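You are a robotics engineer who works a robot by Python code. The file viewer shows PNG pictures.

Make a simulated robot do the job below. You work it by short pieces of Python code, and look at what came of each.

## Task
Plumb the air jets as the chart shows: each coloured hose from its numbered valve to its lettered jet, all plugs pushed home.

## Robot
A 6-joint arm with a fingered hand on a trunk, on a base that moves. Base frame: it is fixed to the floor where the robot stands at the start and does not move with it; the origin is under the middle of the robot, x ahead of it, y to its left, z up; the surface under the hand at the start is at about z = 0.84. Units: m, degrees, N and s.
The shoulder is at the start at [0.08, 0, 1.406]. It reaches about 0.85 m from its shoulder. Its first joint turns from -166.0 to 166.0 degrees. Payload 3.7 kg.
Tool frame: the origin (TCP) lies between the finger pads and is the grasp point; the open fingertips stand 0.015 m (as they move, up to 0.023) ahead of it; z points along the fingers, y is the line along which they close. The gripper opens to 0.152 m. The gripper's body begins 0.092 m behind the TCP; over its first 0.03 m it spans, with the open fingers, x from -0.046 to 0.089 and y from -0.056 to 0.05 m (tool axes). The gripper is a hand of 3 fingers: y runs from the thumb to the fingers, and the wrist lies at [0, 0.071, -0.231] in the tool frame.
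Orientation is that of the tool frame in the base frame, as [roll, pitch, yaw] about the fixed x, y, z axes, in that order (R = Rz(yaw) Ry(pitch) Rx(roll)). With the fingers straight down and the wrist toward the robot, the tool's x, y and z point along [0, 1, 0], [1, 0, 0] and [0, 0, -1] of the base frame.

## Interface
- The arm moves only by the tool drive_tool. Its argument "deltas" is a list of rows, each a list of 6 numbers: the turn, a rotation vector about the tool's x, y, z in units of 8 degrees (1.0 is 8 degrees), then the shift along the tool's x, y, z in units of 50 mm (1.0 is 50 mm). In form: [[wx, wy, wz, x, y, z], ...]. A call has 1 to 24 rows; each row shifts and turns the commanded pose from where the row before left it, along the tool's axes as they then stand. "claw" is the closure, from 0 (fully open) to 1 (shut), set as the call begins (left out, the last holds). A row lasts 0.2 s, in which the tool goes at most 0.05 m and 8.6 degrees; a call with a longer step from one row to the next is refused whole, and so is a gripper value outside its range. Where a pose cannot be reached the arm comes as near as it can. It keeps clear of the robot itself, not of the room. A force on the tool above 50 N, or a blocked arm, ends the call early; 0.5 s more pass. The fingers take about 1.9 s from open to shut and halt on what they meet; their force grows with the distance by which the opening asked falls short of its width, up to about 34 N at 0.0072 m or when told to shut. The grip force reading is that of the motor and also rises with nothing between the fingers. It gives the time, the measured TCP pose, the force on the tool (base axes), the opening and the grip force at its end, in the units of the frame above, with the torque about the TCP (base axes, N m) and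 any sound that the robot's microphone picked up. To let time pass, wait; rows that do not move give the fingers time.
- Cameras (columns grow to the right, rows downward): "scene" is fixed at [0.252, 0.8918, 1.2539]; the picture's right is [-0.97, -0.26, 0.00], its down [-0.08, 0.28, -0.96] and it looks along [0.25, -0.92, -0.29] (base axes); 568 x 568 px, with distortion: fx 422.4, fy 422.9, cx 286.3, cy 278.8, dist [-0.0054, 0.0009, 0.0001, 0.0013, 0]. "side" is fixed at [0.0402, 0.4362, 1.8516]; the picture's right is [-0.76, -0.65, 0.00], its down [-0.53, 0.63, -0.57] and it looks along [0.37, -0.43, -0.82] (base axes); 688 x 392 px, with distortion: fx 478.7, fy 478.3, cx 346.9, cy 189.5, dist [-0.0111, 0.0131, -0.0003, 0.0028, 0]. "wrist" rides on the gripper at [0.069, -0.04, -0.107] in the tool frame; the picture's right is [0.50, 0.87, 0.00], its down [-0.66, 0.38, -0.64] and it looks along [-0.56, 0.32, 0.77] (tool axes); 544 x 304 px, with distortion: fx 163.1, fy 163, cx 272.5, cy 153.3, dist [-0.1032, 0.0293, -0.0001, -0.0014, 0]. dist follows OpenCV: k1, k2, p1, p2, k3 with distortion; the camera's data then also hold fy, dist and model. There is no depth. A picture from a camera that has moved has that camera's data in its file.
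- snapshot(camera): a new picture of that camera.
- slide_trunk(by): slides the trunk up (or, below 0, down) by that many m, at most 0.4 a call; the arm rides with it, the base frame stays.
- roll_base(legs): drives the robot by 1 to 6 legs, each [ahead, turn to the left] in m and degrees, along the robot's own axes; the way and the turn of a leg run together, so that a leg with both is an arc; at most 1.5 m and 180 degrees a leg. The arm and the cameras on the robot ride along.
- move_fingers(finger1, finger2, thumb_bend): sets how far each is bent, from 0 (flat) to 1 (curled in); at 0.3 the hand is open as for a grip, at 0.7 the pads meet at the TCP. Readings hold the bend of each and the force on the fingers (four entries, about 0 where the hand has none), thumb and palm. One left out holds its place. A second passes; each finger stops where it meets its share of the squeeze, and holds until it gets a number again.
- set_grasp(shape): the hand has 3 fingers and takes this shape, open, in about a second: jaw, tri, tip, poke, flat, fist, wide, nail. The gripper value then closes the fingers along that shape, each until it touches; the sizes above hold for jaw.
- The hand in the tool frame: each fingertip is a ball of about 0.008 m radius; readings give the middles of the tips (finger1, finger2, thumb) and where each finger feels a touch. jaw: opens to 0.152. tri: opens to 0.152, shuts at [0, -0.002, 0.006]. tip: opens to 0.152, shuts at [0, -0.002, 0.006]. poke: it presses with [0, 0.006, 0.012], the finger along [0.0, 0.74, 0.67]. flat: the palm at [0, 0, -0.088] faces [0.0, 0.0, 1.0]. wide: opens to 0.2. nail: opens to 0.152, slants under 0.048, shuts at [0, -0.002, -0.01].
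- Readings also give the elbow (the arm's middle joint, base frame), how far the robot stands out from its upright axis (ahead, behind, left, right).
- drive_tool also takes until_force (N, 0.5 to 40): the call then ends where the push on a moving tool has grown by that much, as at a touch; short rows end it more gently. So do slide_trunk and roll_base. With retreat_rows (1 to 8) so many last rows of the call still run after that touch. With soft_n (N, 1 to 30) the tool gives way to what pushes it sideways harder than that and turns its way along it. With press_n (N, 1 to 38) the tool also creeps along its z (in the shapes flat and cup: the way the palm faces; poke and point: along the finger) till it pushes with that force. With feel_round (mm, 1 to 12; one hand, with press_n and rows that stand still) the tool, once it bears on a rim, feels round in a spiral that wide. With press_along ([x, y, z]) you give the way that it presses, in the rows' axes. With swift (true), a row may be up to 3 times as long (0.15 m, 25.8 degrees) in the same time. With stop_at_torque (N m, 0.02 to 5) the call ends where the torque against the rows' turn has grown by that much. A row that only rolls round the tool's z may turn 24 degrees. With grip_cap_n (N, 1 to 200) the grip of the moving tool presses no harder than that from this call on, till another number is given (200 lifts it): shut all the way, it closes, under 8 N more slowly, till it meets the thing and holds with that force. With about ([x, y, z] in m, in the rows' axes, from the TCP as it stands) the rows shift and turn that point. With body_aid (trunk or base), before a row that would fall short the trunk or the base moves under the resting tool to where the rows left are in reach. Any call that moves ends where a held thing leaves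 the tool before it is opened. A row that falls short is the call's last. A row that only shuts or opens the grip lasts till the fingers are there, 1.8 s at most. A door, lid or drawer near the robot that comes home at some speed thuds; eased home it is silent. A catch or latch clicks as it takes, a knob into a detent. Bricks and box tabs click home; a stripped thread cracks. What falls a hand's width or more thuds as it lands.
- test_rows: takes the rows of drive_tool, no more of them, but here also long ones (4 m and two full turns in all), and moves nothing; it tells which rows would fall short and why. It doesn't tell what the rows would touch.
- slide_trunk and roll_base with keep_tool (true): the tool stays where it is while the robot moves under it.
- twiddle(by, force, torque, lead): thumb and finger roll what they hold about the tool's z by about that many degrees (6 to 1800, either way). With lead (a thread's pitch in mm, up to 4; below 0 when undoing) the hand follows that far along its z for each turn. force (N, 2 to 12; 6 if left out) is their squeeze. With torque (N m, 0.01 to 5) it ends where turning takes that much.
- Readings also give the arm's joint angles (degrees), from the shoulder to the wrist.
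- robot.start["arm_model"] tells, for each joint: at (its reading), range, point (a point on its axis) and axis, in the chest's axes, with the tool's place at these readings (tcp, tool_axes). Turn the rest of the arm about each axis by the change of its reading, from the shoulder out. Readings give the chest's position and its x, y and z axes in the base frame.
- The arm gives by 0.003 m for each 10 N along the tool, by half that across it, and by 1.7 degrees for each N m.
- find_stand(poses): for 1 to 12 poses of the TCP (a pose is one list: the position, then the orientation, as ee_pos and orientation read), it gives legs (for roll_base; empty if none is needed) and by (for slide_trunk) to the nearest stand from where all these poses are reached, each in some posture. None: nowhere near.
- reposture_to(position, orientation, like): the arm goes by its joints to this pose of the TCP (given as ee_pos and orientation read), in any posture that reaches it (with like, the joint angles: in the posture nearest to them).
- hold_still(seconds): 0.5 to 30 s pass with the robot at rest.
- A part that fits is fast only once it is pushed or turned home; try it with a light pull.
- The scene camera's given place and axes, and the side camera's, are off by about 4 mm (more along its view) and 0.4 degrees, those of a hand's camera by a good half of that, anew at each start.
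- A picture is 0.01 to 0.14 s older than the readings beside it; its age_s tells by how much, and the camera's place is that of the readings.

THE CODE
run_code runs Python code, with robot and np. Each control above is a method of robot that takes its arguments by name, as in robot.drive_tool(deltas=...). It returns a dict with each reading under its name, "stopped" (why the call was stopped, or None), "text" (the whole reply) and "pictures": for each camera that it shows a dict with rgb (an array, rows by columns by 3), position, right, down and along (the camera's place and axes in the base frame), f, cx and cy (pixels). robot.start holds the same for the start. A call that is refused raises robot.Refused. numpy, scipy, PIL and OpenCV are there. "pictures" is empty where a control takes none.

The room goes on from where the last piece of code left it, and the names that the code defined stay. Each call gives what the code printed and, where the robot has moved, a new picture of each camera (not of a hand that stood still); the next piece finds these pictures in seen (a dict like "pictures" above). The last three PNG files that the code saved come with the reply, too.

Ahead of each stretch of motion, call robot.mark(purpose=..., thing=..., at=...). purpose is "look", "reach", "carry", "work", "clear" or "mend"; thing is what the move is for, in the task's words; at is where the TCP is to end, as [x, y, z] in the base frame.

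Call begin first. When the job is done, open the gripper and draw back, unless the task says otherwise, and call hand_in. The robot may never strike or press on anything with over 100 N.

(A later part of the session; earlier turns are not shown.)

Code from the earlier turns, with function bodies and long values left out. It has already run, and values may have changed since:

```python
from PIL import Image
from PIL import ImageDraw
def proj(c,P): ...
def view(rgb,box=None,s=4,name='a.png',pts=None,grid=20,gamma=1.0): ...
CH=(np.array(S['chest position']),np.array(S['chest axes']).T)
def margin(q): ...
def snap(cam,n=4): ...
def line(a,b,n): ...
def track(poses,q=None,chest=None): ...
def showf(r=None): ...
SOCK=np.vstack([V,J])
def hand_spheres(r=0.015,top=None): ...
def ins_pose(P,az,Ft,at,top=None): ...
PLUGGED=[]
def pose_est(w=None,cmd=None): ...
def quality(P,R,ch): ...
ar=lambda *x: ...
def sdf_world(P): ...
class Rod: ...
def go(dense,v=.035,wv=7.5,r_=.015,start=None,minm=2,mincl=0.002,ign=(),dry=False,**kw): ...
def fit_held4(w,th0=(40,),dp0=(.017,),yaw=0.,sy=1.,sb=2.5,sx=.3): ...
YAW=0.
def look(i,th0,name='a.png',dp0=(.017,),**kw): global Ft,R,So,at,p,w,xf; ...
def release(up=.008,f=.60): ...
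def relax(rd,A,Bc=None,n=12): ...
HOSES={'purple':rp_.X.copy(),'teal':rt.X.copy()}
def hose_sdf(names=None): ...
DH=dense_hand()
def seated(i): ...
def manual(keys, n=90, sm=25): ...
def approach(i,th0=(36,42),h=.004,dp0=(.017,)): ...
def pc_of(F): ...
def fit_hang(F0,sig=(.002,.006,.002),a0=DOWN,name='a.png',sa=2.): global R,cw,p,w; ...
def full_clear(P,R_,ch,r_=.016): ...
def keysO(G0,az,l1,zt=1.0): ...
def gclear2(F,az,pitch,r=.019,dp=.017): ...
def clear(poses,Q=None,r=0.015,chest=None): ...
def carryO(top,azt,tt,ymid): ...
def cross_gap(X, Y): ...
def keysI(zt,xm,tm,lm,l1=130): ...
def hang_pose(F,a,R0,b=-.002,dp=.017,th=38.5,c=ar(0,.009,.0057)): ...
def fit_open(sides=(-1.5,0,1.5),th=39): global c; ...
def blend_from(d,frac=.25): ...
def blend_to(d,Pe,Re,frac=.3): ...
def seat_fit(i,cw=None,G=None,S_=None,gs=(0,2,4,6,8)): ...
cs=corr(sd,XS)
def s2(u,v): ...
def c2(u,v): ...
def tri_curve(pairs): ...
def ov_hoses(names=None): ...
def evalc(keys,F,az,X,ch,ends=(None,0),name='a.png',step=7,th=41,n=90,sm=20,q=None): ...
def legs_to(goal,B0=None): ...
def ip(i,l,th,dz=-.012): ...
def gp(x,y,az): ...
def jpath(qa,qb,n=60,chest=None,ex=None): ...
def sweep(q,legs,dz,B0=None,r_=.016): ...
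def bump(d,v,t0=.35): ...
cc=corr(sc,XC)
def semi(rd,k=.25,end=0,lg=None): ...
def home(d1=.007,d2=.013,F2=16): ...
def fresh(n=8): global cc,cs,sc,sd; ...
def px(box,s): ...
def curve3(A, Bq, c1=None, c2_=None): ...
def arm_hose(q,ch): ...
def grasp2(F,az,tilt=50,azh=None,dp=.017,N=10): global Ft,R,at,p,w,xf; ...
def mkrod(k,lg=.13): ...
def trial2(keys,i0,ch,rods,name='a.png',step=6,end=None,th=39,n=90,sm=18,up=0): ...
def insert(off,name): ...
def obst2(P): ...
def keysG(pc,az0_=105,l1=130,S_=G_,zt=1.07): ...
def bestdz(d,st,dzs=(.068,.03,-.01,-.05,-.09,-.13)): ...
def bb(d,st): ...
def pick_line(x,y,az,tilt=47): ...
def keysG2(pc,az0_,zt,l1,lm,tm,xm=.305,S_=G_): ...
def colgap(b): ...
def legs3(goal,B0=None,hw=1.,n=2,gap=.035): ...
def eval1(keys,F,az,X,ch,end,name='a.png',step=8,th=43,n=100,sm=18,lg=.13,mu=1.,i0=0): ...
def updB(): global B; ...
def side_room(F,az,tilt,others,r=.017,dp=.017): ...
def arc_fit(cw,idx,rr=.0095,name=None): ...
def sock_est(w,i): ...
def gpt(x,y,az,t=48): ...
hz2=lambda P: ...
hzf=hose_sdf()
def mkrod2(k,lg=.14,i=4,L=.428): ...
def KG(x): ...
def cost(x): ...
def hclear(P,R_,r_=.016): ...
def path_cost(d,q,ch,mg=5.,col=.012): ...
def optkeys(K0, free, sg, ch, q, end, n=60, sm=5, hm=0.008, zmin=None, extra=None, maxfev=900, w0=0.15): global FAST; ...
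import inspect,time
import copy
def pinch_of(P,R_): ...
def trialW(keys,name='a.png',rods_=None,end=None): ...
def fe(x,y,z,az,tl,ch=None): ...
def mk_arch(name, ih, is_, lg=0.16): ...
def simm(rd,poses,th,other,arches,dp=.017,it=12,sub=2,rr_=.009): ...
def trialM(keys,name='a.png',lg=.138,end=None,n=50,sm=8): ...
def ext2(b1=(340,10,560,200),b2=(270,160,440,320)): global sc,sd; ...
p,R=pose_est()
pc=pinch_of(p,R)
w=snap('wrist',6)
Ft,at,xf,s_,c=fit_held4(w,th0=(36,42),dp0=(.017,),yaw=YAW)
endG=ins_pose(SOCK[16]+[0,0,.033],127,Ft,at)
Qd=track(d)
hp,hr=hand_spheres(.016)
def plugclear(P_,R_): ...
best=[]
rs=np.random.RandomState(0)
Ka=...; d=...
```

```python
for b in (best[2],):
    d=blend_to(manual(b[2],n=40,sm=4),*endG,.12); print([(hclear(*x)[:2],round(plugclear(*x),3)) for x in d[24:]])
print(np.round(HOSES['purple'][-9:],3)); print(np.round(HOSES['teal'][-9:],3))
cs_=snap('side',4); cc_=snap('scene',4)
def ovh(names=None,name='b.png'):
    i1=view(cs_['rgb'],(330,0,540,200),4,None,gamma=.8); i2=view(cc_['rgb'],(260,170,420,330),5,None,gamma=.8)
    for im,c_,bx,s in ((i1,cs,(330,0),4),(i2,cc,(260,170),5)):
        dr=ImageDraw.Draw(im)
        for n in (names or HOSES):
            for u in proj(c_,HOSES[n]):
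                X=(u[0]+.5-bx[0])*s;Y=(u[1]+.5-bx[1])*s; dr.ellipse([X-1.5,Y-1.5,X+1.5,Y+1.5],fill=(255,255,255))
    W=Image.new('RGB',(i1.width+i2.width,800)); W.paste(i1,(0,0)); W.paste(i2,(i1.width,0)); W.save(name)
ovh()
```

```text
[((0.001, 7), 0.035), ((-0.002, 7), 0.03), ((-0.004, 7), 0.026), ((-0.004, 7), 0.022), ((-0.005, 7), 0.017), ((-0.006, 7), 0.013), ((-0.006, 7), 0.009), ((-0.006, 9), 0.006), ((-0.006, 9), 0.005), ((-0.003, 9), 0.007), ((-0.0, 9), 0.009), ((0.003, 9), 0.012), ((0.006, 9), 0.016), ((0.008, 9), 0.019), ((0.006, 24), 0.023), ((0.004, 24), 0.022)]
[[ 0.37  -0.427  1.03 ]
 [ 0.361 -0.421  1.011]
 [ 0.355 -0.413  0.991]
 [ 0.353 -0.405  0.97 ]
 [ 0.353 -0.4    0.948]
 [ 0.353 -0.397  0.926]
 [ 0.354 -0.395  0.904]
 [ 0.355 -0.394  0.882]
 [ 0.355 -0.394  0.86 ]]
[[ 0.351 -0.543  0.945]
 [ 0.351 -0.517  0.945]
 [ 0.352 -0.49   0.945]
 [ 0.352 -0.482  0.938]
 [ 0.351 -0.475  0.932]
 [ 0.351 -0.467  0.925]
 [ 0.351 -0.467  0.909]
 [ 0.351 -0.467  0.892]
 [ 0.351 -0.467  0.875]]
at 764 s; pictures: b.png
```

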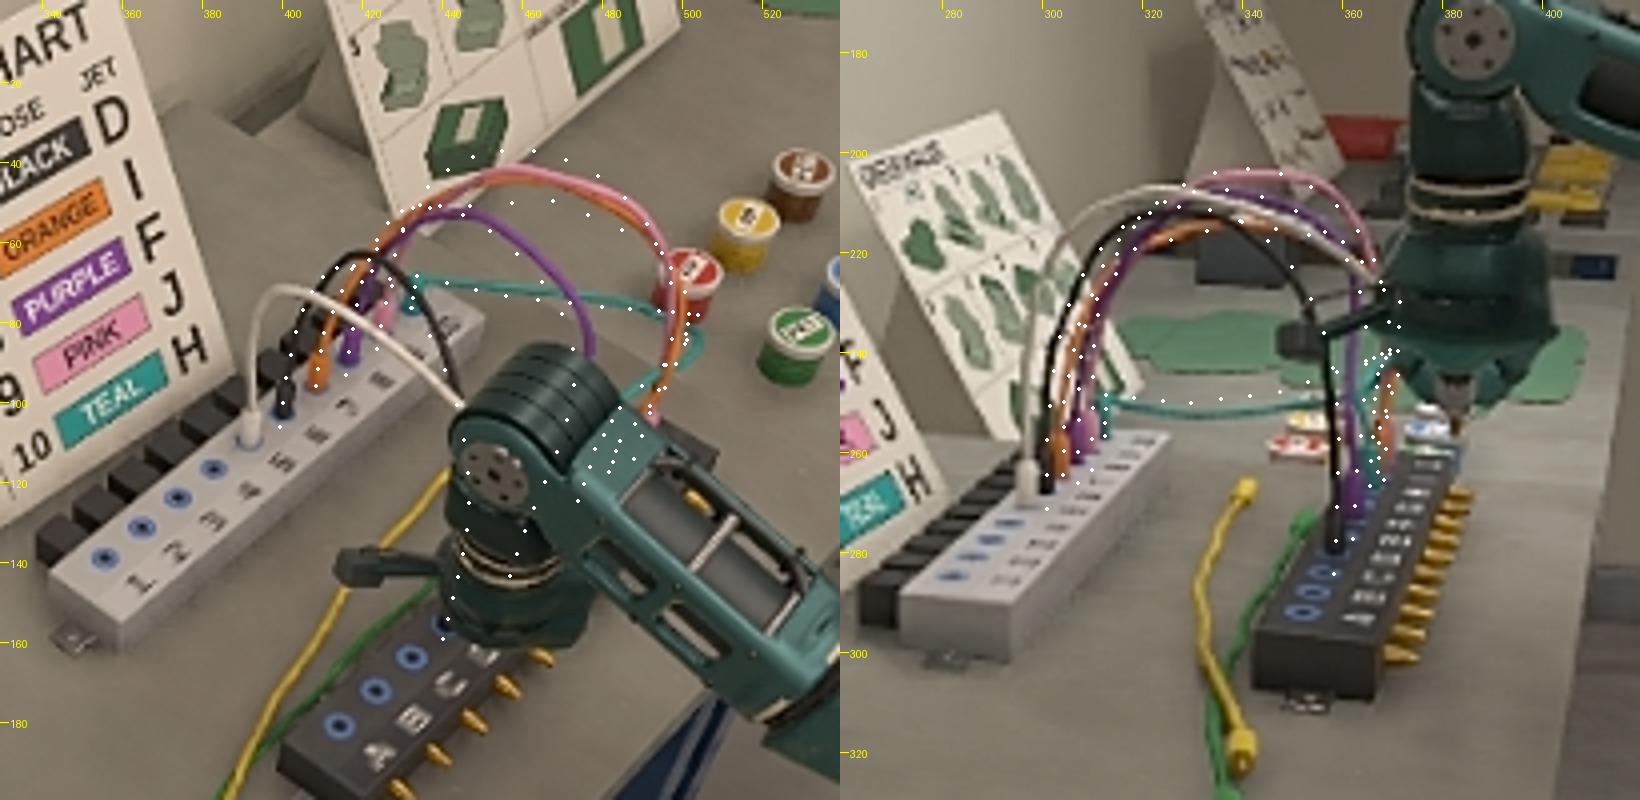

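```python
from scipy.optimize import minimize
FAST=True
def mkK(v): return [(pc,91,-46),(ar(.29,-.38,.985),95,-47),(ar(.288,-.43,.985),105,-47)]+[(ar(*v[5*j:5*j+3]),v[5*j+3]*500,v[5*j+4]*500) for j in range(3)]+[(pinch_of(*endG),127,-39)]
def costK(v):
    d=blend_to(manual(mkK(v),n=48,sm=4),*endG,.1); cs__=np.array([min(hclear(*x)[0],plugclear(*x)) for x in d[18:]])
    L=np.linalg.norm(np.diff([x[0] for x in d],axis=0),axis=1).sum()
    return np.mean(np.maximum(0,.007-cs__)**2)*1e4+L*.1+10*max(0,max(v[2::5])-.99)+sum(max(0,abs(v[5*j+4]*500+44)-7) for j in range(3))*.05,cs__.min()
v=np.r_[.31,-.475,.98,116/500,-46/500,.355,-.478,.982,122/500,-46/500,.362,-.447,.945,127/500,-42/500]
cb=costK(v); print(cb); t0=time.time(); sg=.008
while time.time()-t0<40:
    v2=v+rs.randn(15)*sg*(rs.rand(15)<.35); c2=costK(v2)
    if c2[0]<cb[0]: v,cb=v2,c2
FAST=False; print(cb,[(np.round(k[0],3),round(k[1]),round(k[2])) for k in mkK(v)[3:]])
d=blend_from(blend_to(manual(mkK(v),n=48,sm=4),*endG,.1),.1); print([(hclear(*x)[:2],round(plugclear(*x),3)) for x in d[16::2]]); go(d,v=.022,wv=5,ign=('plugs',),dry=True);
```

```text
(np.float64(0.6760672639104045), np.float64(-0.013358359674740541))
(np.float64(0.17263902838780906), np.float64(-0.006252909496210422)) [(array([ 0.175, -0.374,  0.974]), 156, -39), (array([ 0.33 , -0.498,  0.961]), 127, -38), (array([ 0.369, -0.444,  0.949]), 131, -37), (array([ 0.353, -0.431,  0.924]), 127, -39)]
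[((0.113, 3), 0.127), ((0.137, 3), 0.147), ((0.152, 3), 0.159), ((0.144, 3), 0.153), ((0.123, 3), 0.136), ((0.102, 3), 0.119), ((0.083, 3), 0.103), ((0.064, 5), 0.088), ((0.046, 6), 0.069), ((0.029, 7), 0.049), ((0.021, 7), 0.031), ((0.01, 0), 0.014), ((-0.0, 9), 0.001), ((-0.003, 9), -0.0), ((0.007, 37), 0.014), ((0.004, 29), 0.023)]
rows 28 margin 2.4 step 10.0 q3min 101 {'jet': (0.0393, 27, 4), 'plugs': (0.0194, 27, 0), 'column': (0.0167, 10, 16)} qend [  34.   -0.  101.    0. -101.   27.]
at 764 s; pictures: scene, wrist, side
```

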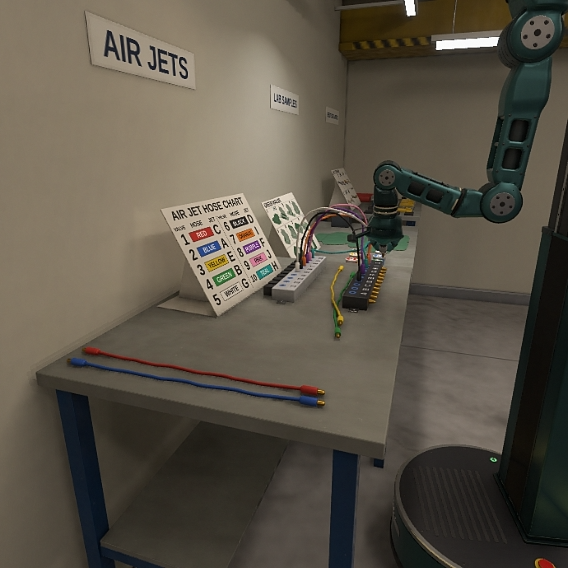

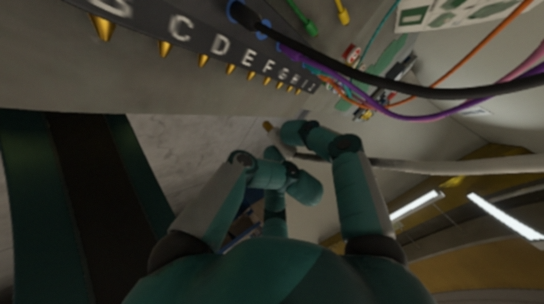

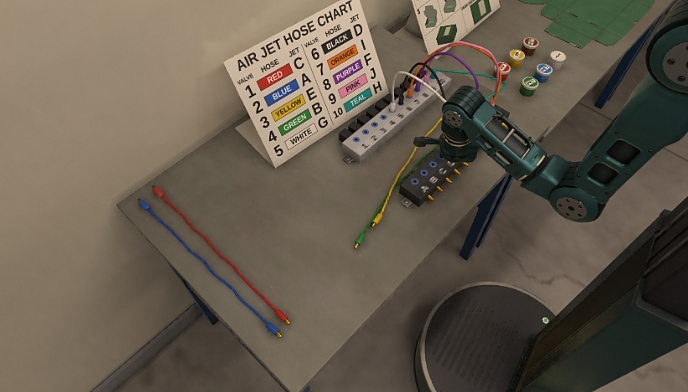

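```python
FAST=True
def costK(v):
    d=blend_to(manual(mkK(v),n=60,sm=5),*endG,.1); cs__=np.array([min(hclear(*x)[0],plugclear(*x)) for x in d[22:]])
    L=np.linalg.norm(np.diff([x[0] for x in d],axis=0),axis=1).sum()
    return np.sum(np.maximum(0,.007-cs__)**2)*1e4*L/60*10+L*.5+10*max(0,max(v[2::5])-.99)+sum(max(0,abs(v[5*j+4]*500+44)-7) for j in range(3))*.05+10*max(0,.29-v[0]),cs__.min()
res=[]
for v in (np.r_[.31,-.475,.98,116/500,-46/500,.355,-.478,.982,122/500,-46/500,.362,-.447,.945,127/500,-42/500],np.r_[.30,-.465,.97,114/500,-44/500,.34,-.475,.965,122/500,-41/500,.37,-.448,.945,127/500,-39/500]):
    cb=costK(v); t0=time.time()
    while time.time()-t0<22:
        v2=v+rs.randn(15)*.005*(rs.rand(15)<.35); c2=costK(v2)
        if c2[0]<cb[0]: v,cb=v2,c2
    print(cb,[(np.round(k[0],3),round(k[1]),round(k[2])) for k in mkK(v)[3:]]); res.append((cb[0],v))
FAST=False; v=min(res,key=lambda x:x[0])[1]
d=blend_from(blend_to(manual(mkK(v),n=60,sm=5),*endG,.1),.1); print([(hclear(*x)[:2],round(plugclear(*x),3)) for x in d[24::2]])
```

```text
(np.float64(0.411768657540314), np.float64(-0.004972181846750541)) [(array([ 0.309, -0.493,  0.986]), 114, -39), (array([ 0.341, -0.478,  0.978]), 128, -43), (array([ 0.359, -0.456,  0.979]), 125, -47), (array([ 0.353, -0.431,  0.924]), 127, -39)]
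(np.float64(0.44330474850547485), np.float64(-0.006309851791695474)) [(array([ 0.293, -0.43 ,  0.987]), 134, -47), (array([ 0.332, -0.497,  0.969]), 122, -37), (array([ 0.368, -0.455,  0.962]), 130, -38), (array([ 0.353, -0.431,  0.924]), 127, -39)]
[((0.02, 7), 0.058), ((0.019, 7), 0.053), ((0.02, 7), 0.048), ((0.023, 7), 0.043), ((0.026, 7), 0.039), ((0.024, 9), 0.033), ((0.018, 9), 0.025), ((0.01, 7), 0.017), ((0.002, 9), 0.009), ((-0.004, 7), 0.006), ((-0.004, 9), 0.009), ((0.003, 9), 0.014), ((0.006, 9), 0.014), ((0.007, 37), 0.012), ((0.007, 30), 0.014), ((0.005, 24), 0.017), ((0.004, 24), 0.021), ((0.004, 24), 0.023)]
at 764 s; pictures: none, as the robot has not moved
```

```python
Ka=[(pc,91,-46),(ar(.29,-.38,.985),95,-47),(ar(.29,-.44,.985),104,-47),(ar(.308,-.487,.984),114,-45),(ar(.348,-.487,.98),123,-44),(ar(.364,-.456,.972),125,-44),(pinch_of(*endG),127,-39)]
d=blend_from(blend_to(manual(Ka,n=60,sm=5),*endG,.1),.1); cl_=[(hclear(*x)[:2],round(plugclear(*x),3)) for x in d[24::2]]; print(cl_)
if min(min(c_[0][0],c_[1]) for c_ in cl_)>-.0045:
    r=go(d,v=.022,wv=5,ign=('plugs',)); showf(); ext2(); look(16,(36,42),name='c.png')
```

```text
[((0.02, 7), 0.058), ((0.018, 7), 0.052), ((0.019, 7), 0.047), ((0.02, 7), 0.041), ((0.021, 7), 0.035), ((0.018, 9), 0.027), ((0.011, 9), 0.018), ((0.004, 9), 0.009), ((-0.002, 9), 0.001), ((-0.01, 9), 0.001), ((-0.01, 9), 0.006), ((-0.001, 9), 0.011), ((0.003, 37), 0.013), ((0.003, 37), 0.013), ((0.005, 30), 0.015), ((0.005, 24), 0.016), ((0.004, 24), 0.02), ((0.004, 24), 0.023)]
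at 764 s; pictures: none, as the robot has not moved
```

```python
def push_arch(arch,poses,mu=.7,it=40):
    rd,A,Bc=copy.deepcopy(arch); rd.mu=mu; out=[]
    for p_,R_ in poses:
        Fq=p_+R_@Ft; a=R_@at; C_=np.vstack([DH[0]@R_.T+p_,[Fq-a*s for s in (0,.01,.02,.028)]]); rr=np.r_[DH[1],[.007]*4]
        rd.sdf=lambda P:np.minimum(P[:,2]-.84,(np.linalg.norm(P[:,None]-C_,axis=2)-rr).min(1)-.002)
        rd.step(A,Bc,it=it); e=np.diff(rd.X,axis=0); e/=np.linalg.norm(e,axis=1)[:,None]; ang=np.degrees(np.arccos(np.clip((e[1:]*e[:-1]).sum(1),-1,1)))
        out.append((p_,R_,rd.X.copy(),ang[-6:-1],rd.N.sum()))
    rd.sdf=sdf_world; return out
XP=HOSES['purple'].copy(); rdp=Rod(XP,.17,.15,.4,.428); semi(rdp,.1,0); relax(rdp,seated(7),seated(15),2); aP=[rdp,seated(7),seated(15)]
hz_o=hose_sdf(['teal','orange','pink','black']); hz_all=hzf
for az in (115,130,140,150,160):
    e_=ins_pose(SOCK[16]+[0,0,.033],az,Ft,at); s_=(e_[0]+[-.06,-.01,.01],e_[1]); lo=(e_[0]-[0,0,.031],e_[1])
    o=push_arch(aP,[s_]+line(s_,e_,14)+[e_]*3+line(e_,lo,10)+[lo]*3)
    hzf=hz_o; oc=(hclear(*e_)[:2],hclear(*lo)); hzf=hz_all
    Q=track([e_,lo])
    print(az,'hover',np.round(o[17][3]),'seated',np.round(o[-1][3]),'N %.2f'%o[-1][4],'leg',np.round(o[-1][2][-7],3),'top',np.round(o[-1][2][12],3),oc,[round(margin(q)) for q in Q],clear([e_,lo],Q,.016).get('column'))
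```

```text
115 hover [8. 7. 5. 3. 0.] seated [8. 7. 5. 3. 0.] N 0.08 leg [ 0.364 -0.398  0.989] top [ 0.449 -0.434  1.062] ((0.004, 37), (0.001, 41, {'jet': 0.009, 'plugs': 0.0})) [14, 21] None
130 hover [ 8.  7.  8. 10.  6.] seated [ 8.  6. 11. 16. 11.] N 2.00 leg [ 0.377 -0.362  0.978] top [ 0.481 -0.355  1.035] ((0.015, 14), (0.014, 37, {'jet': 0.009, 'plugs': 0.008})) [14, 21] None
140 hover [8. 7. 5. 3. 1.] seated [8. 6. 5. 5. 3.] N 0.76 leg [ 0.361 -0.406  0.988] top [ 0.442 -0.452  1.061] ((0.012, 14), (0.01, 15, {'jet': 0.009, 'plugs': 0.003})) [14, 20] None
150 hover [7. 5. 9. 5. 2.] seated [9. 7. 5. 6. 5.] N 2.44 leg [ 0.358 -0.406  0.988] top [ 0.439 -0.453  1.06 ] ((0.008, 15), (0.006, 15, {'jet': 0.009, 'plugs': -0.0})) [14, 20] None
160 hover [7. 5. 7. 6. 4.] seated [ 7.  5.  3.  3. 10.] N 2.29 leg [ 0.375 -0.388  0.987] top [ 0.466 -0.412  1.061] ((0.005, 15), (0.002, 15, {'jet': 0.009, 'plugs': -0.003})) [14, 20] None
at 764 s; pictures: none, as the robot has not moved
```

```python
D0,R0_=DH; DD=[];DR=[]
for k in range(0,36,4):
    DD.append(np.linspace(D0[k],D0[k+3],10)); DR.append(np.linspace(R0_[k],R0_[k+3],10))
DD=np.vstack(DD+[D0[36:]]); DR=np.concatenate(DR+[R0_[36:]]); print(np.round(D0[24:],3),R0_[24:])
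def push_arch(arch,poses,mu=.5,it=50):
    rd,A,Bc=copy.deepcopy(arch); rd.mu=mu; rd.kc=2000.; out=[]
    for p_,R_ in poses:
        Fq=p_+R_@Ft; a=R_@at; C_=np.vstack([DD@R_.T+p_,[Fq-a*s for s in (0,.01,.02,.028)]]); rr=np.r_[DR,[.007]*4]
        rd.sdf=lambda P:np.minimum(P[:,2]-.84,(np.linalg.norm(P[:,None]-C_,axis=2)-rr).min(1)-.002)
        rd.step(A,Bc,it=it); e=np.diff(rd.X,axis=0); e/=np.linalg.norm(e,axis=1)[:,None]; ang=np.degrees(np.arccos(np.clip((e[1:]*e[:-1]).sum(1),-1,1)))
        out.append((p_,R_,rd.X.copy(),ang[-6:-1],rd.N.sum()))
    rd.sdf=sdf_world; return out
for az in (120,130,140,150,160):
    e_=ins_pose(SOCK[16]+[0,0,.033],az,Ft,at); s_=(e_[0]+[-.06,-.0,.0],e_[1]); lo=(e_[0]-[0,0,.031],e_[1])
    o=push_arch(aP,[s_]+line(s_,e_,24)+[e_]*3+line(e_,lo,14)+[lo]*3)
    print(az,'hover',np.round(o[27][3]),'seated',np.round(o[-1][3]),'N %.2f'%o[-1][4],'leg',np.round(o[-1][2][-7],3),'top',np.round(o[-1][2][12],3),'tool',np.round((o[-1][2][-7:-2]-lo[0])@lo[1],3).tolist())
```

```text
[[ 0.     0.031 -0.04 ]
 [ 0.     0.024 -0.034]
 [ 0.     0.018 -0.027]
 [ 0.     0.012 -0.021]
 [ 0.     0.012 -0.021]
 [ 0.     0.001 -0.025]
 [-0.    -0.01  -0.029]
 [-0.    -0.021 -0.033]
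 [-0.    -0.021 -0.033]
 [-0.    -0.027 -0.05 ]
 [-0.    -0.034 -0.067]
 [-0.    -0.04  -0.084]
 [ 0.     0.    -0.125]
 [ 0.     0.009 -0.142]
 [ 0.     0.017 -0.16 ]
 [ 0.     0.026 -0.177]
 [ 0.     0.026 -0.177]
 [ 0.     0.041 -0.195]
 [ 0.     0.056 -0.213]
 [ 0.     0.071 -0.231]
 [ 0.072 -0.042 -0.11 ]] [0.008  0.0085 0.009  0.0095 0.0095 0.0097 0.0098 0.01   0.01   0.011  0.012  0.013  0.045  0.0413 0.0377 0.034  0.034  0.0383 0.0427 0.047  0.018 ]
120 hover [ 7.  7. 10. 13.  8.] seated [10.  9. 12. 21. 15.] N 1.00 leg [ 0.376 -0.349  0.97 ] top [ 0.484 -0.328  1.011] tool [[0.062, 0.012, -0.089], [0.046, 0.008, -0.074], [0.033, 0.006, -0.058], [0.024, 0.001, -0.039], [0.02, -0.009, -0.021]]
130 hover [ 8.  6.  8. 13.  8.] seated [11.  9. 10. 21. 17.] N 1.51 leg [ 0.371 -0.351  0.972] top [ 0.477 -0.337  1.021] tool [[0.066, 0.02, -0.085], [0.051, 0.013, -0.071], [0.039, 0.008, -0.055], [0.029, 0.003, -0.037], [0.025, -0.006, -0.019]]
140 hover [ 8.  6.  9. 14.  9.] seated [13. 12. 10. 21. 19.] N 1.00 leg [ 0.363 -0.348  0.972] top [ 0.468 -0.338  1.021] tool [[0.07, 0.024, -0.082], [0.056, 0.015, -0.068], [0.044, 0.01, -0.052], [0.034, 0.006, -0.034], [0.029, -0.002, -0.016]]
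150 hover [ 6.  4.  7. 14. 10.] seated [13. 11. 10. 18. 25.] N 3.00 leg [ 0.364 -0.346  0.971] top [ 0.47  -0.335  1.018] tool [[0.079, 0.032, -0.073], [0.065, 0.022, -0.062], [0.051, 0.014, -0.047], [0.039, 0.009, -0.031], [0.033, 0.002, -0.012]]
160 hover [ 7.  5.  3. 11.  9.] seated [ 7.  5.  4.  3. 29.] N 2.00 leg [ 0.386 -0.36   0.975] top [ 0.488 -0.356  1.036] tool [[0.077, 0.065, -0.051], [0.066, 0.049, -0.042], [0.055, 0.034, -0.032], [0.045, 0.02, -0.02], [0.035, 0.007, -0.008]]
at 764 s; pictures: none, as the robot has not moved
```

```python
RING=np.array([[0,.007,.006],[.023,.013,-.003],[.042,.024,-.034],[.035,.02,-.084],[0,.01,-.1],[-.035,.02,-.084],[-.042,.024,-.034],[-.023,.013,-.003]])
def pierce(P_,R_,names=None):
    out=[]; c0=RING.mean(0)
    for n in (names or HOSES):
        X=(HOSES[n]-P_)@R_
        for a,b in zip(X[:-1],X[1:]):
            if min(np.linalg.norm(a-c0),np.linalg.norm(b-c0))>.09: continue
            for j in range(len(RING)):
                M=np.stack([a-b,RING[j]-c0,RING[(j+1)%len(RING)]-c0],1)
                if abs(np.linalg.det(M))<1e-12: continue
                t,u,v_=np.linalg.solve(M,a-c0)
                if 0<=t<1 and u>=0 and v_>=0 and u+v_<=1: out.append(n)
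    return out
for az in (130,177,200,210,220,230,240,250):
    e_=ins_pose(SOCK[16]+[0,0,.033],az,Ft,at); lo=(e_[0]-[0,0,.031],e_[1]); qq=quality(*e_,CH); ql=quality(*lo,CH)
    print(az,hclear(*e_)[:2],pierce(*e_),hclear(*lo),pierce(*lo),round(qq[0]),round(ql[0]),None if qq[1] is None else np.round(qq[1]))
for (x,y,z) in ((.29,-.43,.975),(.31,-.44,.95),(.29,-.47,.96)):
    print((x,y,z),[(az,fe(x,y,z,az,-43)) for az in (110,130,150,170,190,210,230)])
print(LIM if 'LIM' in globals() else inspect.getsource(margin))
```

```text
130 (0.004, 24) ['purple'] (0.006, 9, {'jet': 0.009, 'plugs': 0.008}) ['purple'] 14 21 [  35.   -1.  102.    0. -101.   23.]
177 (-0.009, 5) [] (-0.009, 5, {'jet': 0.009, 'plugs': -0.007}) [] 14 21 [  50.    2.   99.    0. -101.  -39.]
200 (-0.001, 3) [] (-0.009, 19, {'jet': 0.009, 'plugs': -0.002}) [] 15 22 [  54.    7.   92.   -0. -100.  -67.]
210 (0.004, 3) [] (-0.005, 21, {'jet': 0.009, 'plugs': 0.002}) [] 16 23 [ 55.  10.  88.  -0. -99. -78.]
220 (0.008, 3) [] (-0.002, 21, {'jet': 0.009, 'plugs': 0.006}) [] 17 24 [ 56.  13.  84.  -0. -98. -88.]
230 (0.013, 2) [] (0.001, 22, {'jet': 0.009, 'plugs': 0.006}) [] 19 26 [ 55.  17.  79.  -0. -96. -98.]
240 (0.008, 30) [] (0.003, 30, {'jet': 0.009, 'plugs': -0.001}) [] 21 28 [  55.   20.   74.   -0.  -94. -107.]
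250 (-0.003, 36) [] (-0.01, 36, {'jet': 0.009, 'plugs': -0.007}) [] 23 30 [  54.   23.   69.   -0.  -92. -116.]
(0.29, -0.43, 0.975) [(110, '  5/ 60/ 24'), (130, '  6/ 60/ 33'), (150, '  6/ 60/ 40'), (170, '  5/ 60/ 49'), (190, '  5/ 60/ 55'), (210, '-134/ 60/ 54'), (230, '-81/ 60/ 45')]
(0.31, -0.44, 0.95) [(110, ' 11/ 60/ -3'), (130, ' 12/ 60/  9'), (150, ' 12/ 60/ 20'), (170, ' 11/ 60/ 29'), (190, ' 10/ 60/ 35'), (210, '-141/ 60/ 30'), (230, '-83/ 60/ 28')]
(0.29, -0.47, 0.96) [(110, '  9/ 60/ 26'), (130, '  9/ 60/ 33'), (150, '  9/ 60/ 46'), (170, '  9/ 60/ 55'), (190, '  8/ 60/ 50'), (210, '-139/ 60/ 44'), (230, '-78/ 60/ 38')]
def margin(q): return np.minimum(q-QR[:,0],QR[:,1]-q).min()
at 764 s; pictures: none, as the robot has not moved
```

```python
endG=ins_pose(SOCK[16]+[0,0,.033],229,Ft,at)
Ka=[(pc,91,-46),(ar(.29,-.38,.984),93,-47),(ar(.288,-.44,.984),97,-47),(ar(.288,-.478,.978),103,-46),(ar(.292,-.472,.968),150,-44),(ar(.305,-.445,.955),200,-42),(ar(.33,-.432,.937),228,-40),(pinch_of(*endG),229,-39)]
d=blend_from(blend_to(manual(Ka,n=80,sm=6),*endG,.1),.08); cl_=[(hclear(*x)[0],round(plugclear(*x),3),pierce(*x)) for x in d[::4]+[d[-1]]]; print(cl_)
Qd=track(d); print(np.round([margin(x) for x in Qd[::5]]),'arm',min(arm_hose(q,CH) for q in Qd[::4]))
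if min(min(c_[0],c_[1]) for c_ in cl_)>.002:
    r=go(d,v=.025,wv=7,ign=('plugs',)); showf(); ext2(); look(16,(36,42),name='c.png')
```

```text
[(0.024, 0.059, []), (0.029, 0.065, []), (0.038, 0.056, []), (0.028, 0.054, []), (0.019, 0.06, []), (0.018, 0.061, []), (0.03, 0.057, []), (0.031, 0.055, []), (0.033, 0.054, []), (0.038, 0.053, []), (0.042, 0.052, []), (0.046, 0.05, []), (0.047, 0.048, []), (0.047, 0.046, []), (0.045, 0.044, []), (0.04, 0.043, []), (0.034, 0.041, []), (0.024, 0.035, []), (0.018, 0.032, []), (0.013, 0.025, []), (0.012, 0.022, [])]
[ 5.  5.  5.  6.  8.  9. 10. 10. 10.  9.  9.  9.  9. 10. 12. 15.] arm 0.115
rows 26 margin 4.7 step 10.6 q3min 79 {'jet': (0.0393, 25, 4), 'plugs': (0.0197, 25, 4)} qend [ 55.  16.  80.  -0. -96. -97.]
t 770.1 stop None pos [0.3466, -0.4384, 0.9255] rpy [140.3, -0.3, 139.4] F [0.5, -0.8, -0.8] w 0.0362 ff 9.1 q [55.4, 16.4, 0.0, 80.0, -0.4, -96.6, -96.9] chest [-0.0586, -0.2305, 1.4715]
bend [0.68, 0.68, 1.0] forces [9.0, 9.4, 0.0, 0.0, 0.1, 0.0] tips [[0.012, 0.0069, 0.0041], [-0.0119, 0.0066, 0.0051], [0.0001, 0.0287, -0.0401]] {'touch': [[0.0066, 0.0082, 0.0055], [-0.0061, 0.0088, 0.0057], None]}
fit [39.9 17.5 -3.3 -0.6 -0. ] 0.39 rings [-0.2  1.6  0. ] [('E', 0.88), ('G', 0.93)] | tip-socket mm [ 1.  -1.8 18.6] axis deg [ 0.1 -0.3]
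at 770 s; pictures: scene, wrist, side, a.png, b.png, c.png
```

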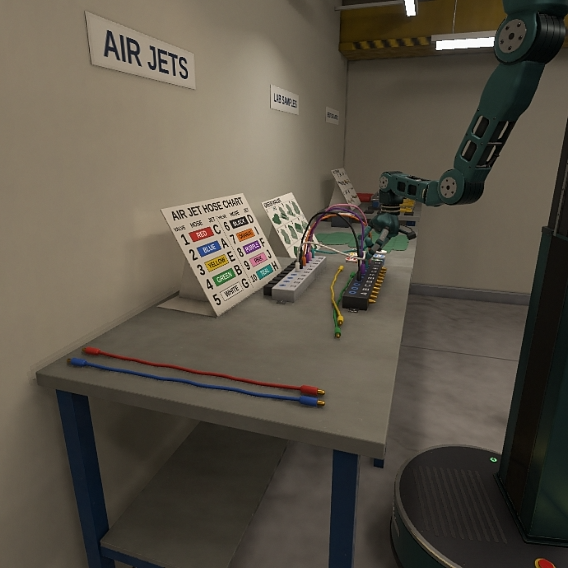

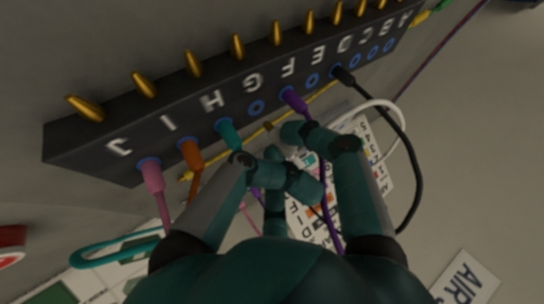

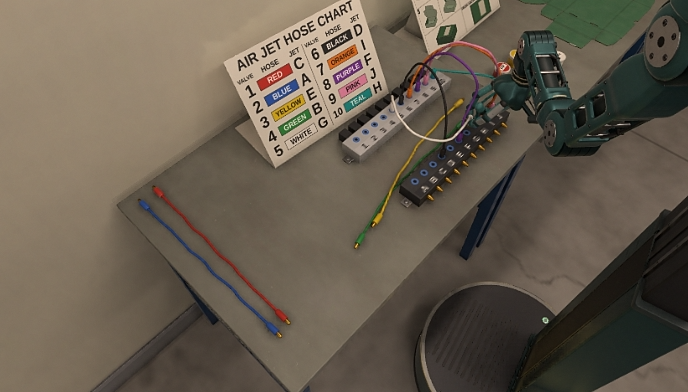

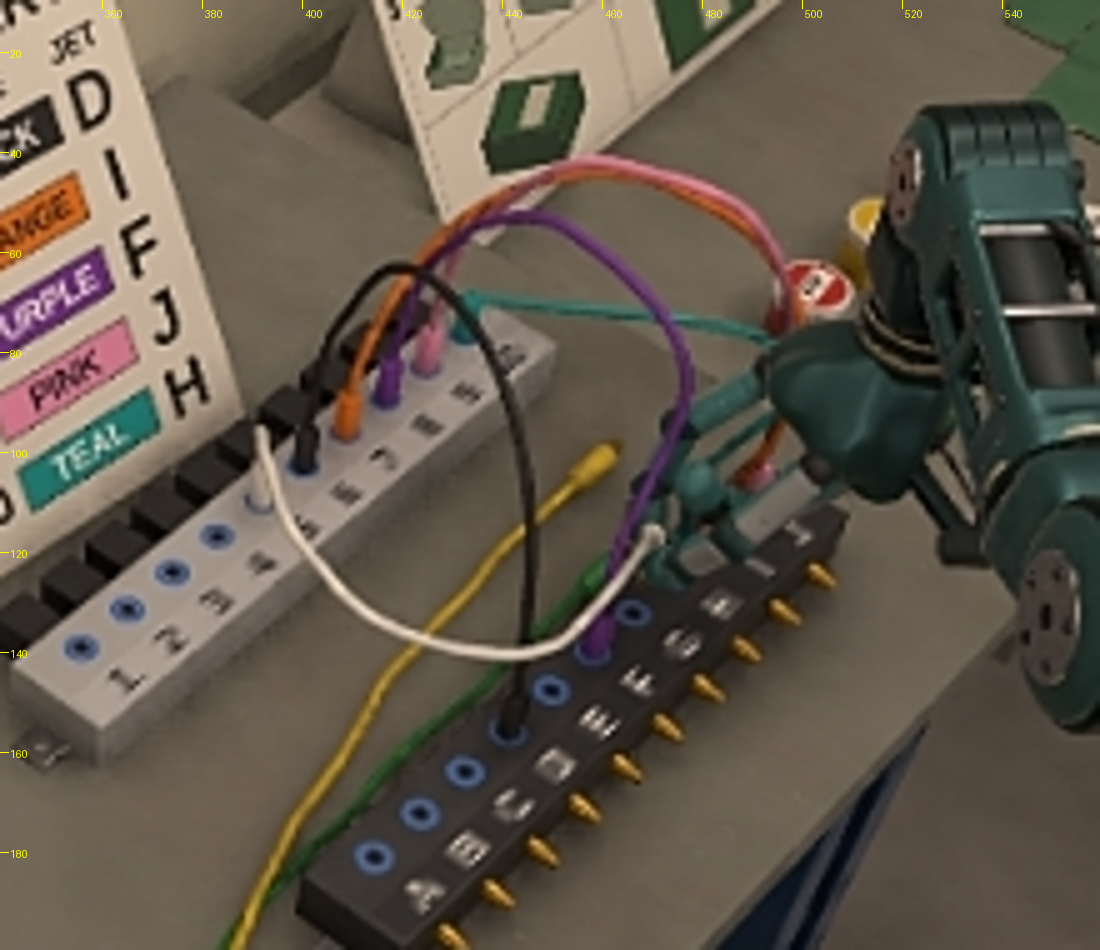

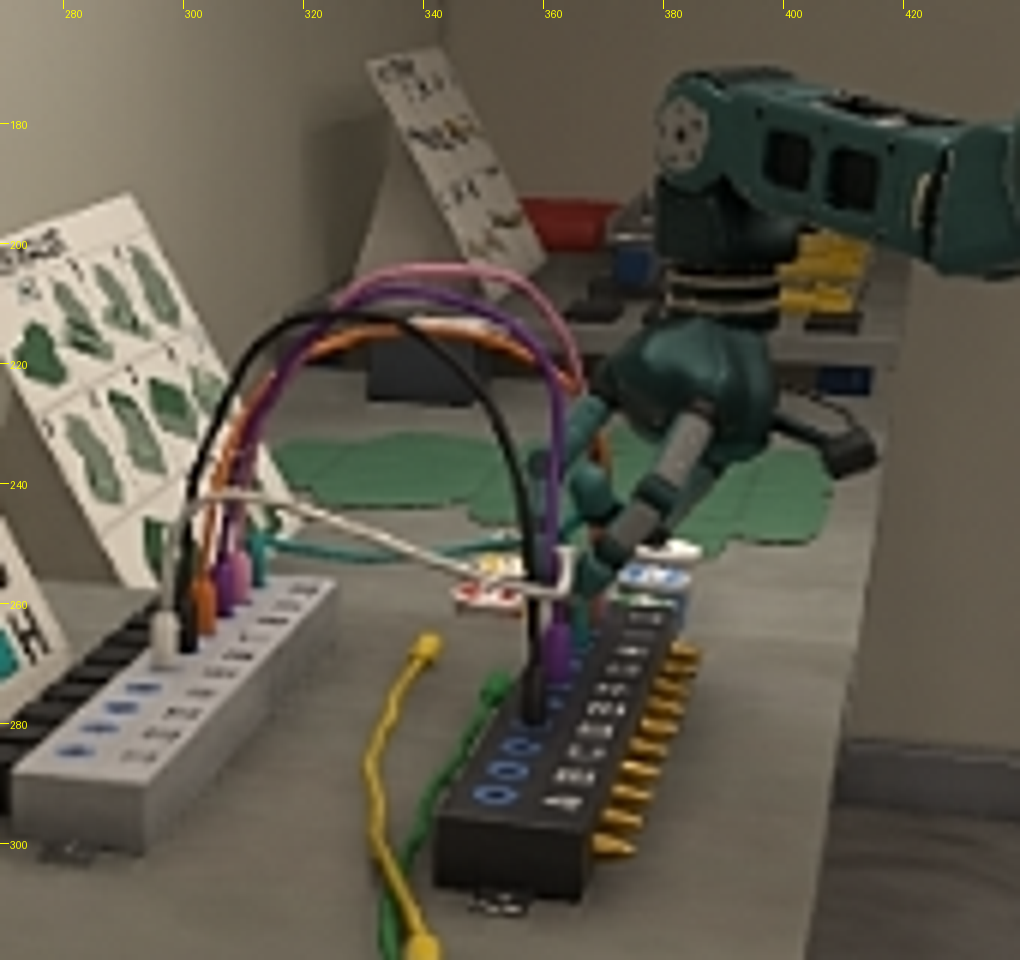

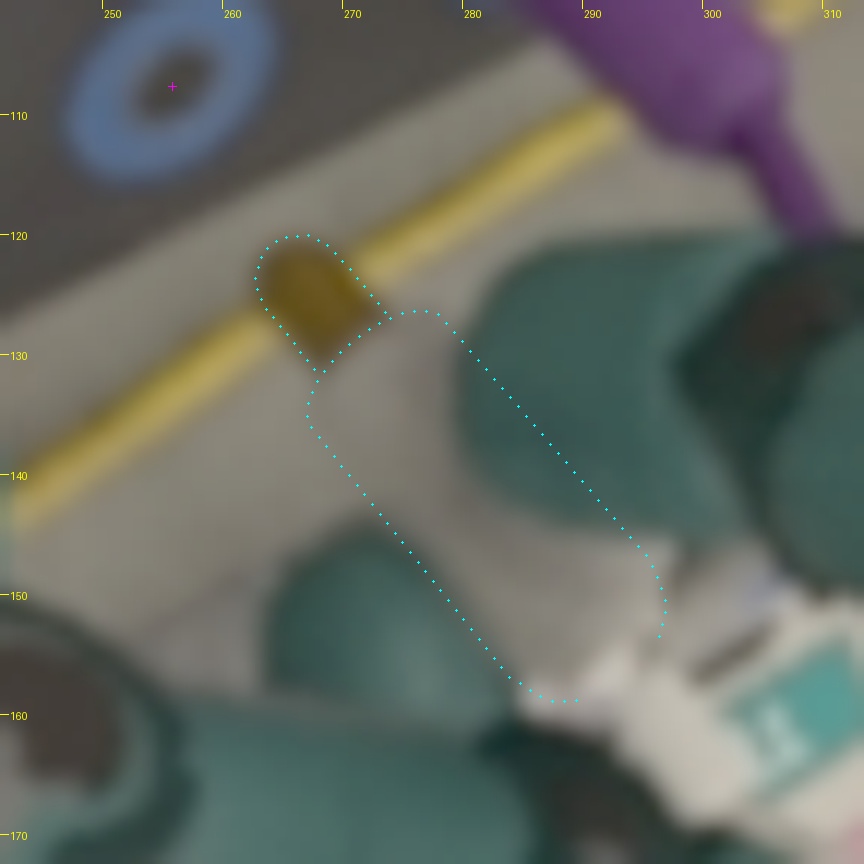

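```python
approach(16,(37,42))
```

```text
t 771.1 stop None pos [0.3461, -0.437, 0.9103] rpy [140.2, -0.3, 139.5] F [0.4, 0.4, -1.0] w 0.0362 ff 9.1 q [55.3, 16.2, 0.0, 77.0, -0.4, -93.4, -96.7] chest [-0.0583, -0.2307, 1.4715]
bend [0.68, 0.68, 1.0] forces [9.1, 9.2, 0.1, 0.1, 0.1, 0.0] tips [[0.012, 0.0069, 0.0041], [-0.0119, 0.0066, 0.0051], [0.0001, 0.0287, -0.0401]] {'touch': [[0.0075, 0.0084, 0.0058], [-0.0056, 0.0084, 0.0062], None]}
fit [38.5 17.5 -3.2 -0.6 -0. ] 0.4 rings [-0.1  1.5  0. ] [('E', 0.87), ('G', 0.82)] | tip-socket mm [1.  0.4 3.9] axis deg [1.1 0.6]
at 771 s; pictures: scene, wrist, side, a.png, b.png
```

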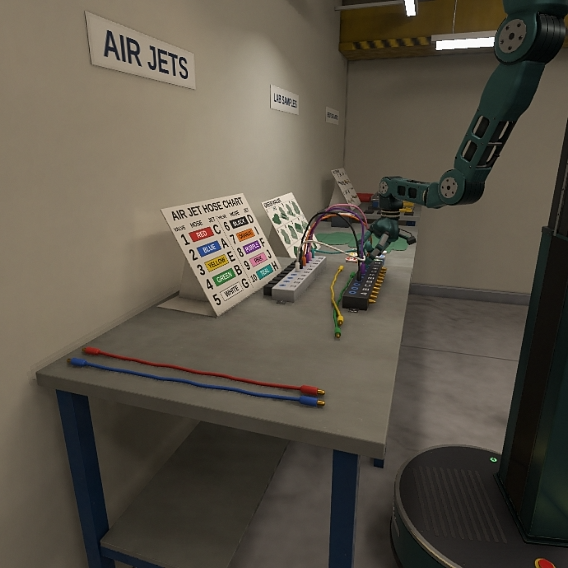

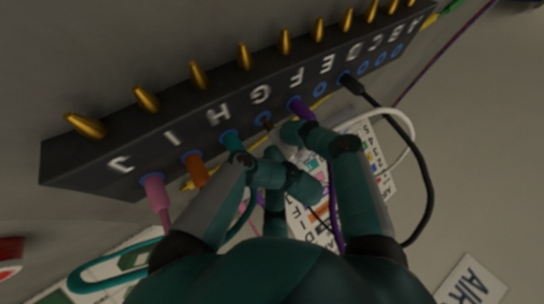

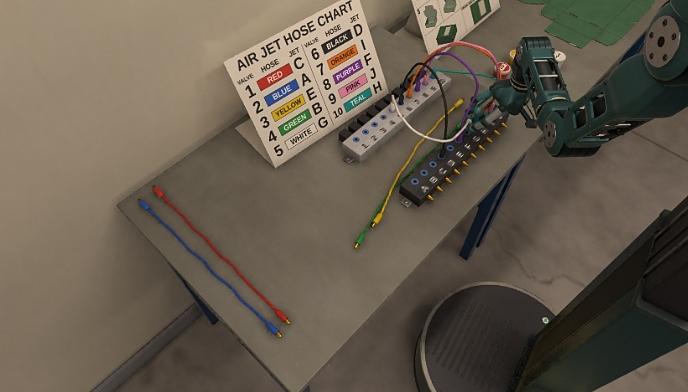

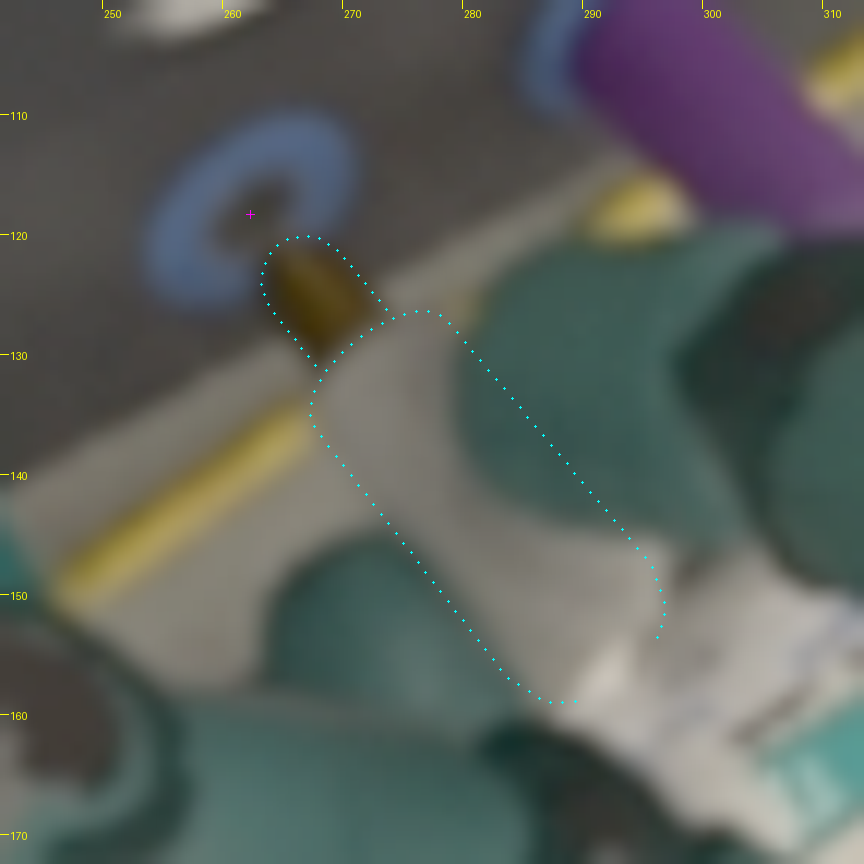

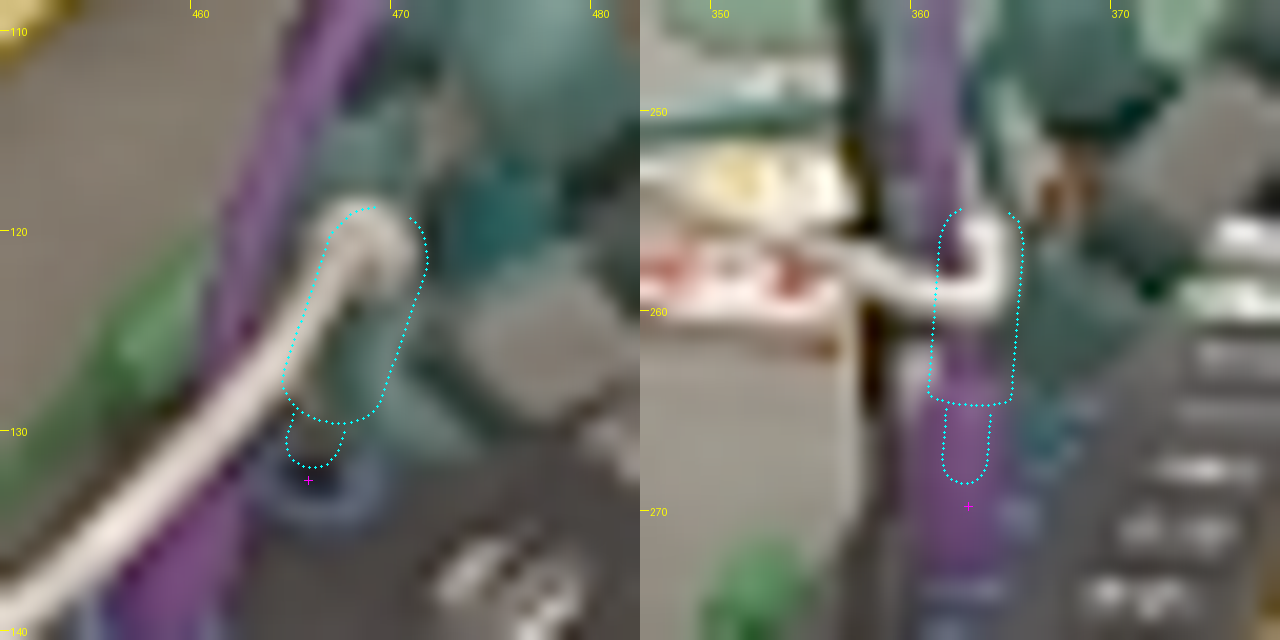

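```python
r=insert((.0007,.0002),'white hose plug into jet G')
```

```text
t 773.3 stop stopped in row 8: the force on the tool changed by as much as was asked; the commanded pose now lies on the row's line, as far along as the tool got F [-0.7, -1.5, 0.2] T [-0.01, -0.05, -0.01] ff [9.1, 9.8, 0.1] heard None | front gap [0.6 0.1 9.4] touch [-0.8 -1.1 26.3] tipsx [ 12.  -11.9]
t 774.6 stop None F [0.3, -1.6, 7.6] T [0.09, -0.08, 0.0] ff [10.3, 10.1, 0.0] heard None | front gap [0.5 0.5 5.2] touch [-0.6 -1.  22.2] tipsx [ 12.  -11.9]
t 775.5 stop None F [-0.9, -0.3, 5.9] T [0.06, -0.07, 0.0] ff [15.5, 15.6, 0.1] heard None | front gap [0.5 0.7 4.7] touch [-1.2 -1.  21.9] tipsx [ 10.5 -10.9]
t 777.7 stop None F [-2.1, -0.2, 15.9] T [0.05, -0.12, 0.04] ff [17.0, 15.0, 0.0] heard snap | front gap [-0.4 -0.8 -3.8] touch [-2.7 -3.  13.9] tipsx [ 10.5 -10.5]
bend [0.69, 0.69, 1.0] forces [17.0, 15.0, 0.0, 0.0, 0.0, 0.0] tips [[0.0105, 0.0064, 0.004], [-0.0105, 0.0065, 0.004], [0.0003, 0.0291, -0.04]] {'touch': [[0.0063, 0.0078, 0.0048], [-0.006, 0.0069, 0.0047], None], 'heard': 'snap'}
at 778 s; pictures: scene, wrist, side, a.png
```

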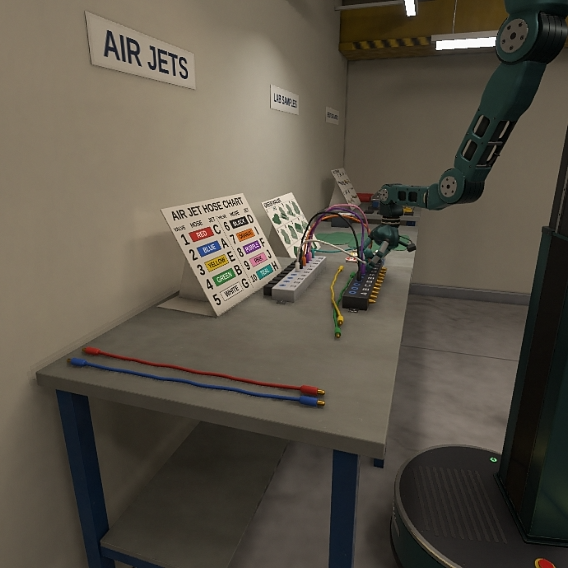

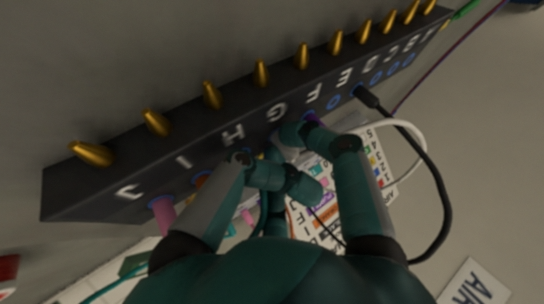

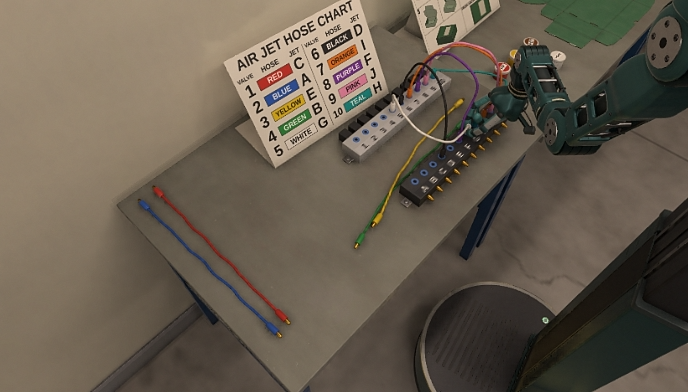

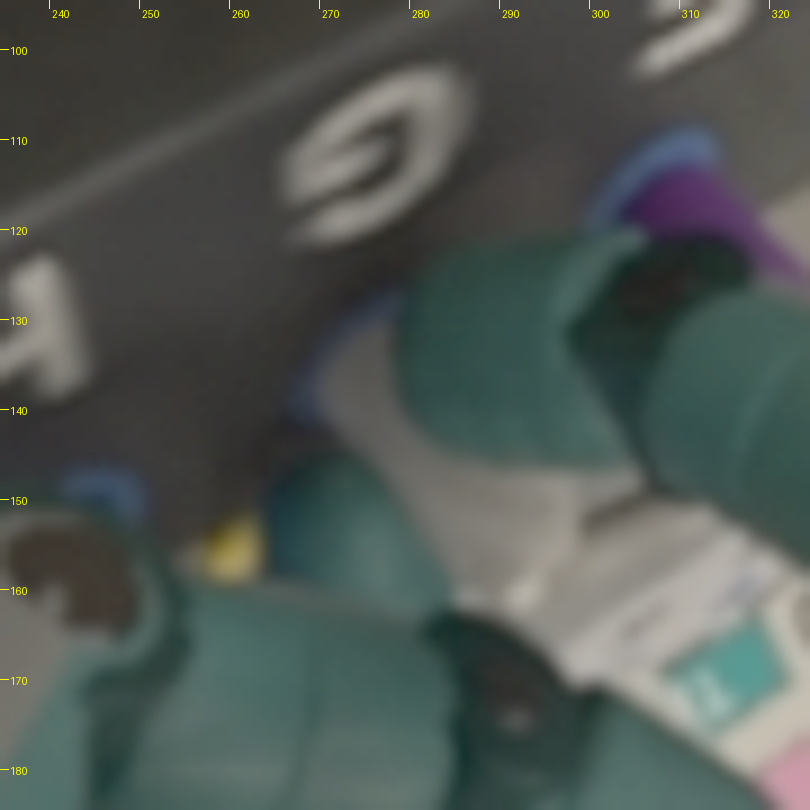

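```python
r=release(.005,.645); PLUGGED.append(16)
sd=snap('side',6); sc=snap('scene',6); w=snap('wrist',6)
view(sd['rgb'],(375,80,485,165),s=11,name='a.png',grid=10)
view(sc['rgb'],(285,220,395,300),s=11,name='b.png',grid=10)
view(w['rgb'],(240,40,470,250),s=5,name='c.png',grid=20)
```

```text
t 778.4 stop None F [-1.0, -1.4, 6.2] T [0.02, -0.09, 0.03] ff [16.2, 15.7, 0.1] heard None | front gap [-0.8 -0.8 -3.1] touch [-2.8 -3.1 14.5] tipsx [ 10.5 -10.5]
bend [0.64, 0.64, 1.0] forces [0.0, 0.0, 0.1, 0.1, 0.0, 0.0] tips [[0.0168, 0.0097, 0.006], [-0.0179, 0.0104, 0.0056], [-0.0001, 0.03, -0.04]] {}
at 780 s; pictures: scene, wrist, side, a.png, b.png, c.png
```

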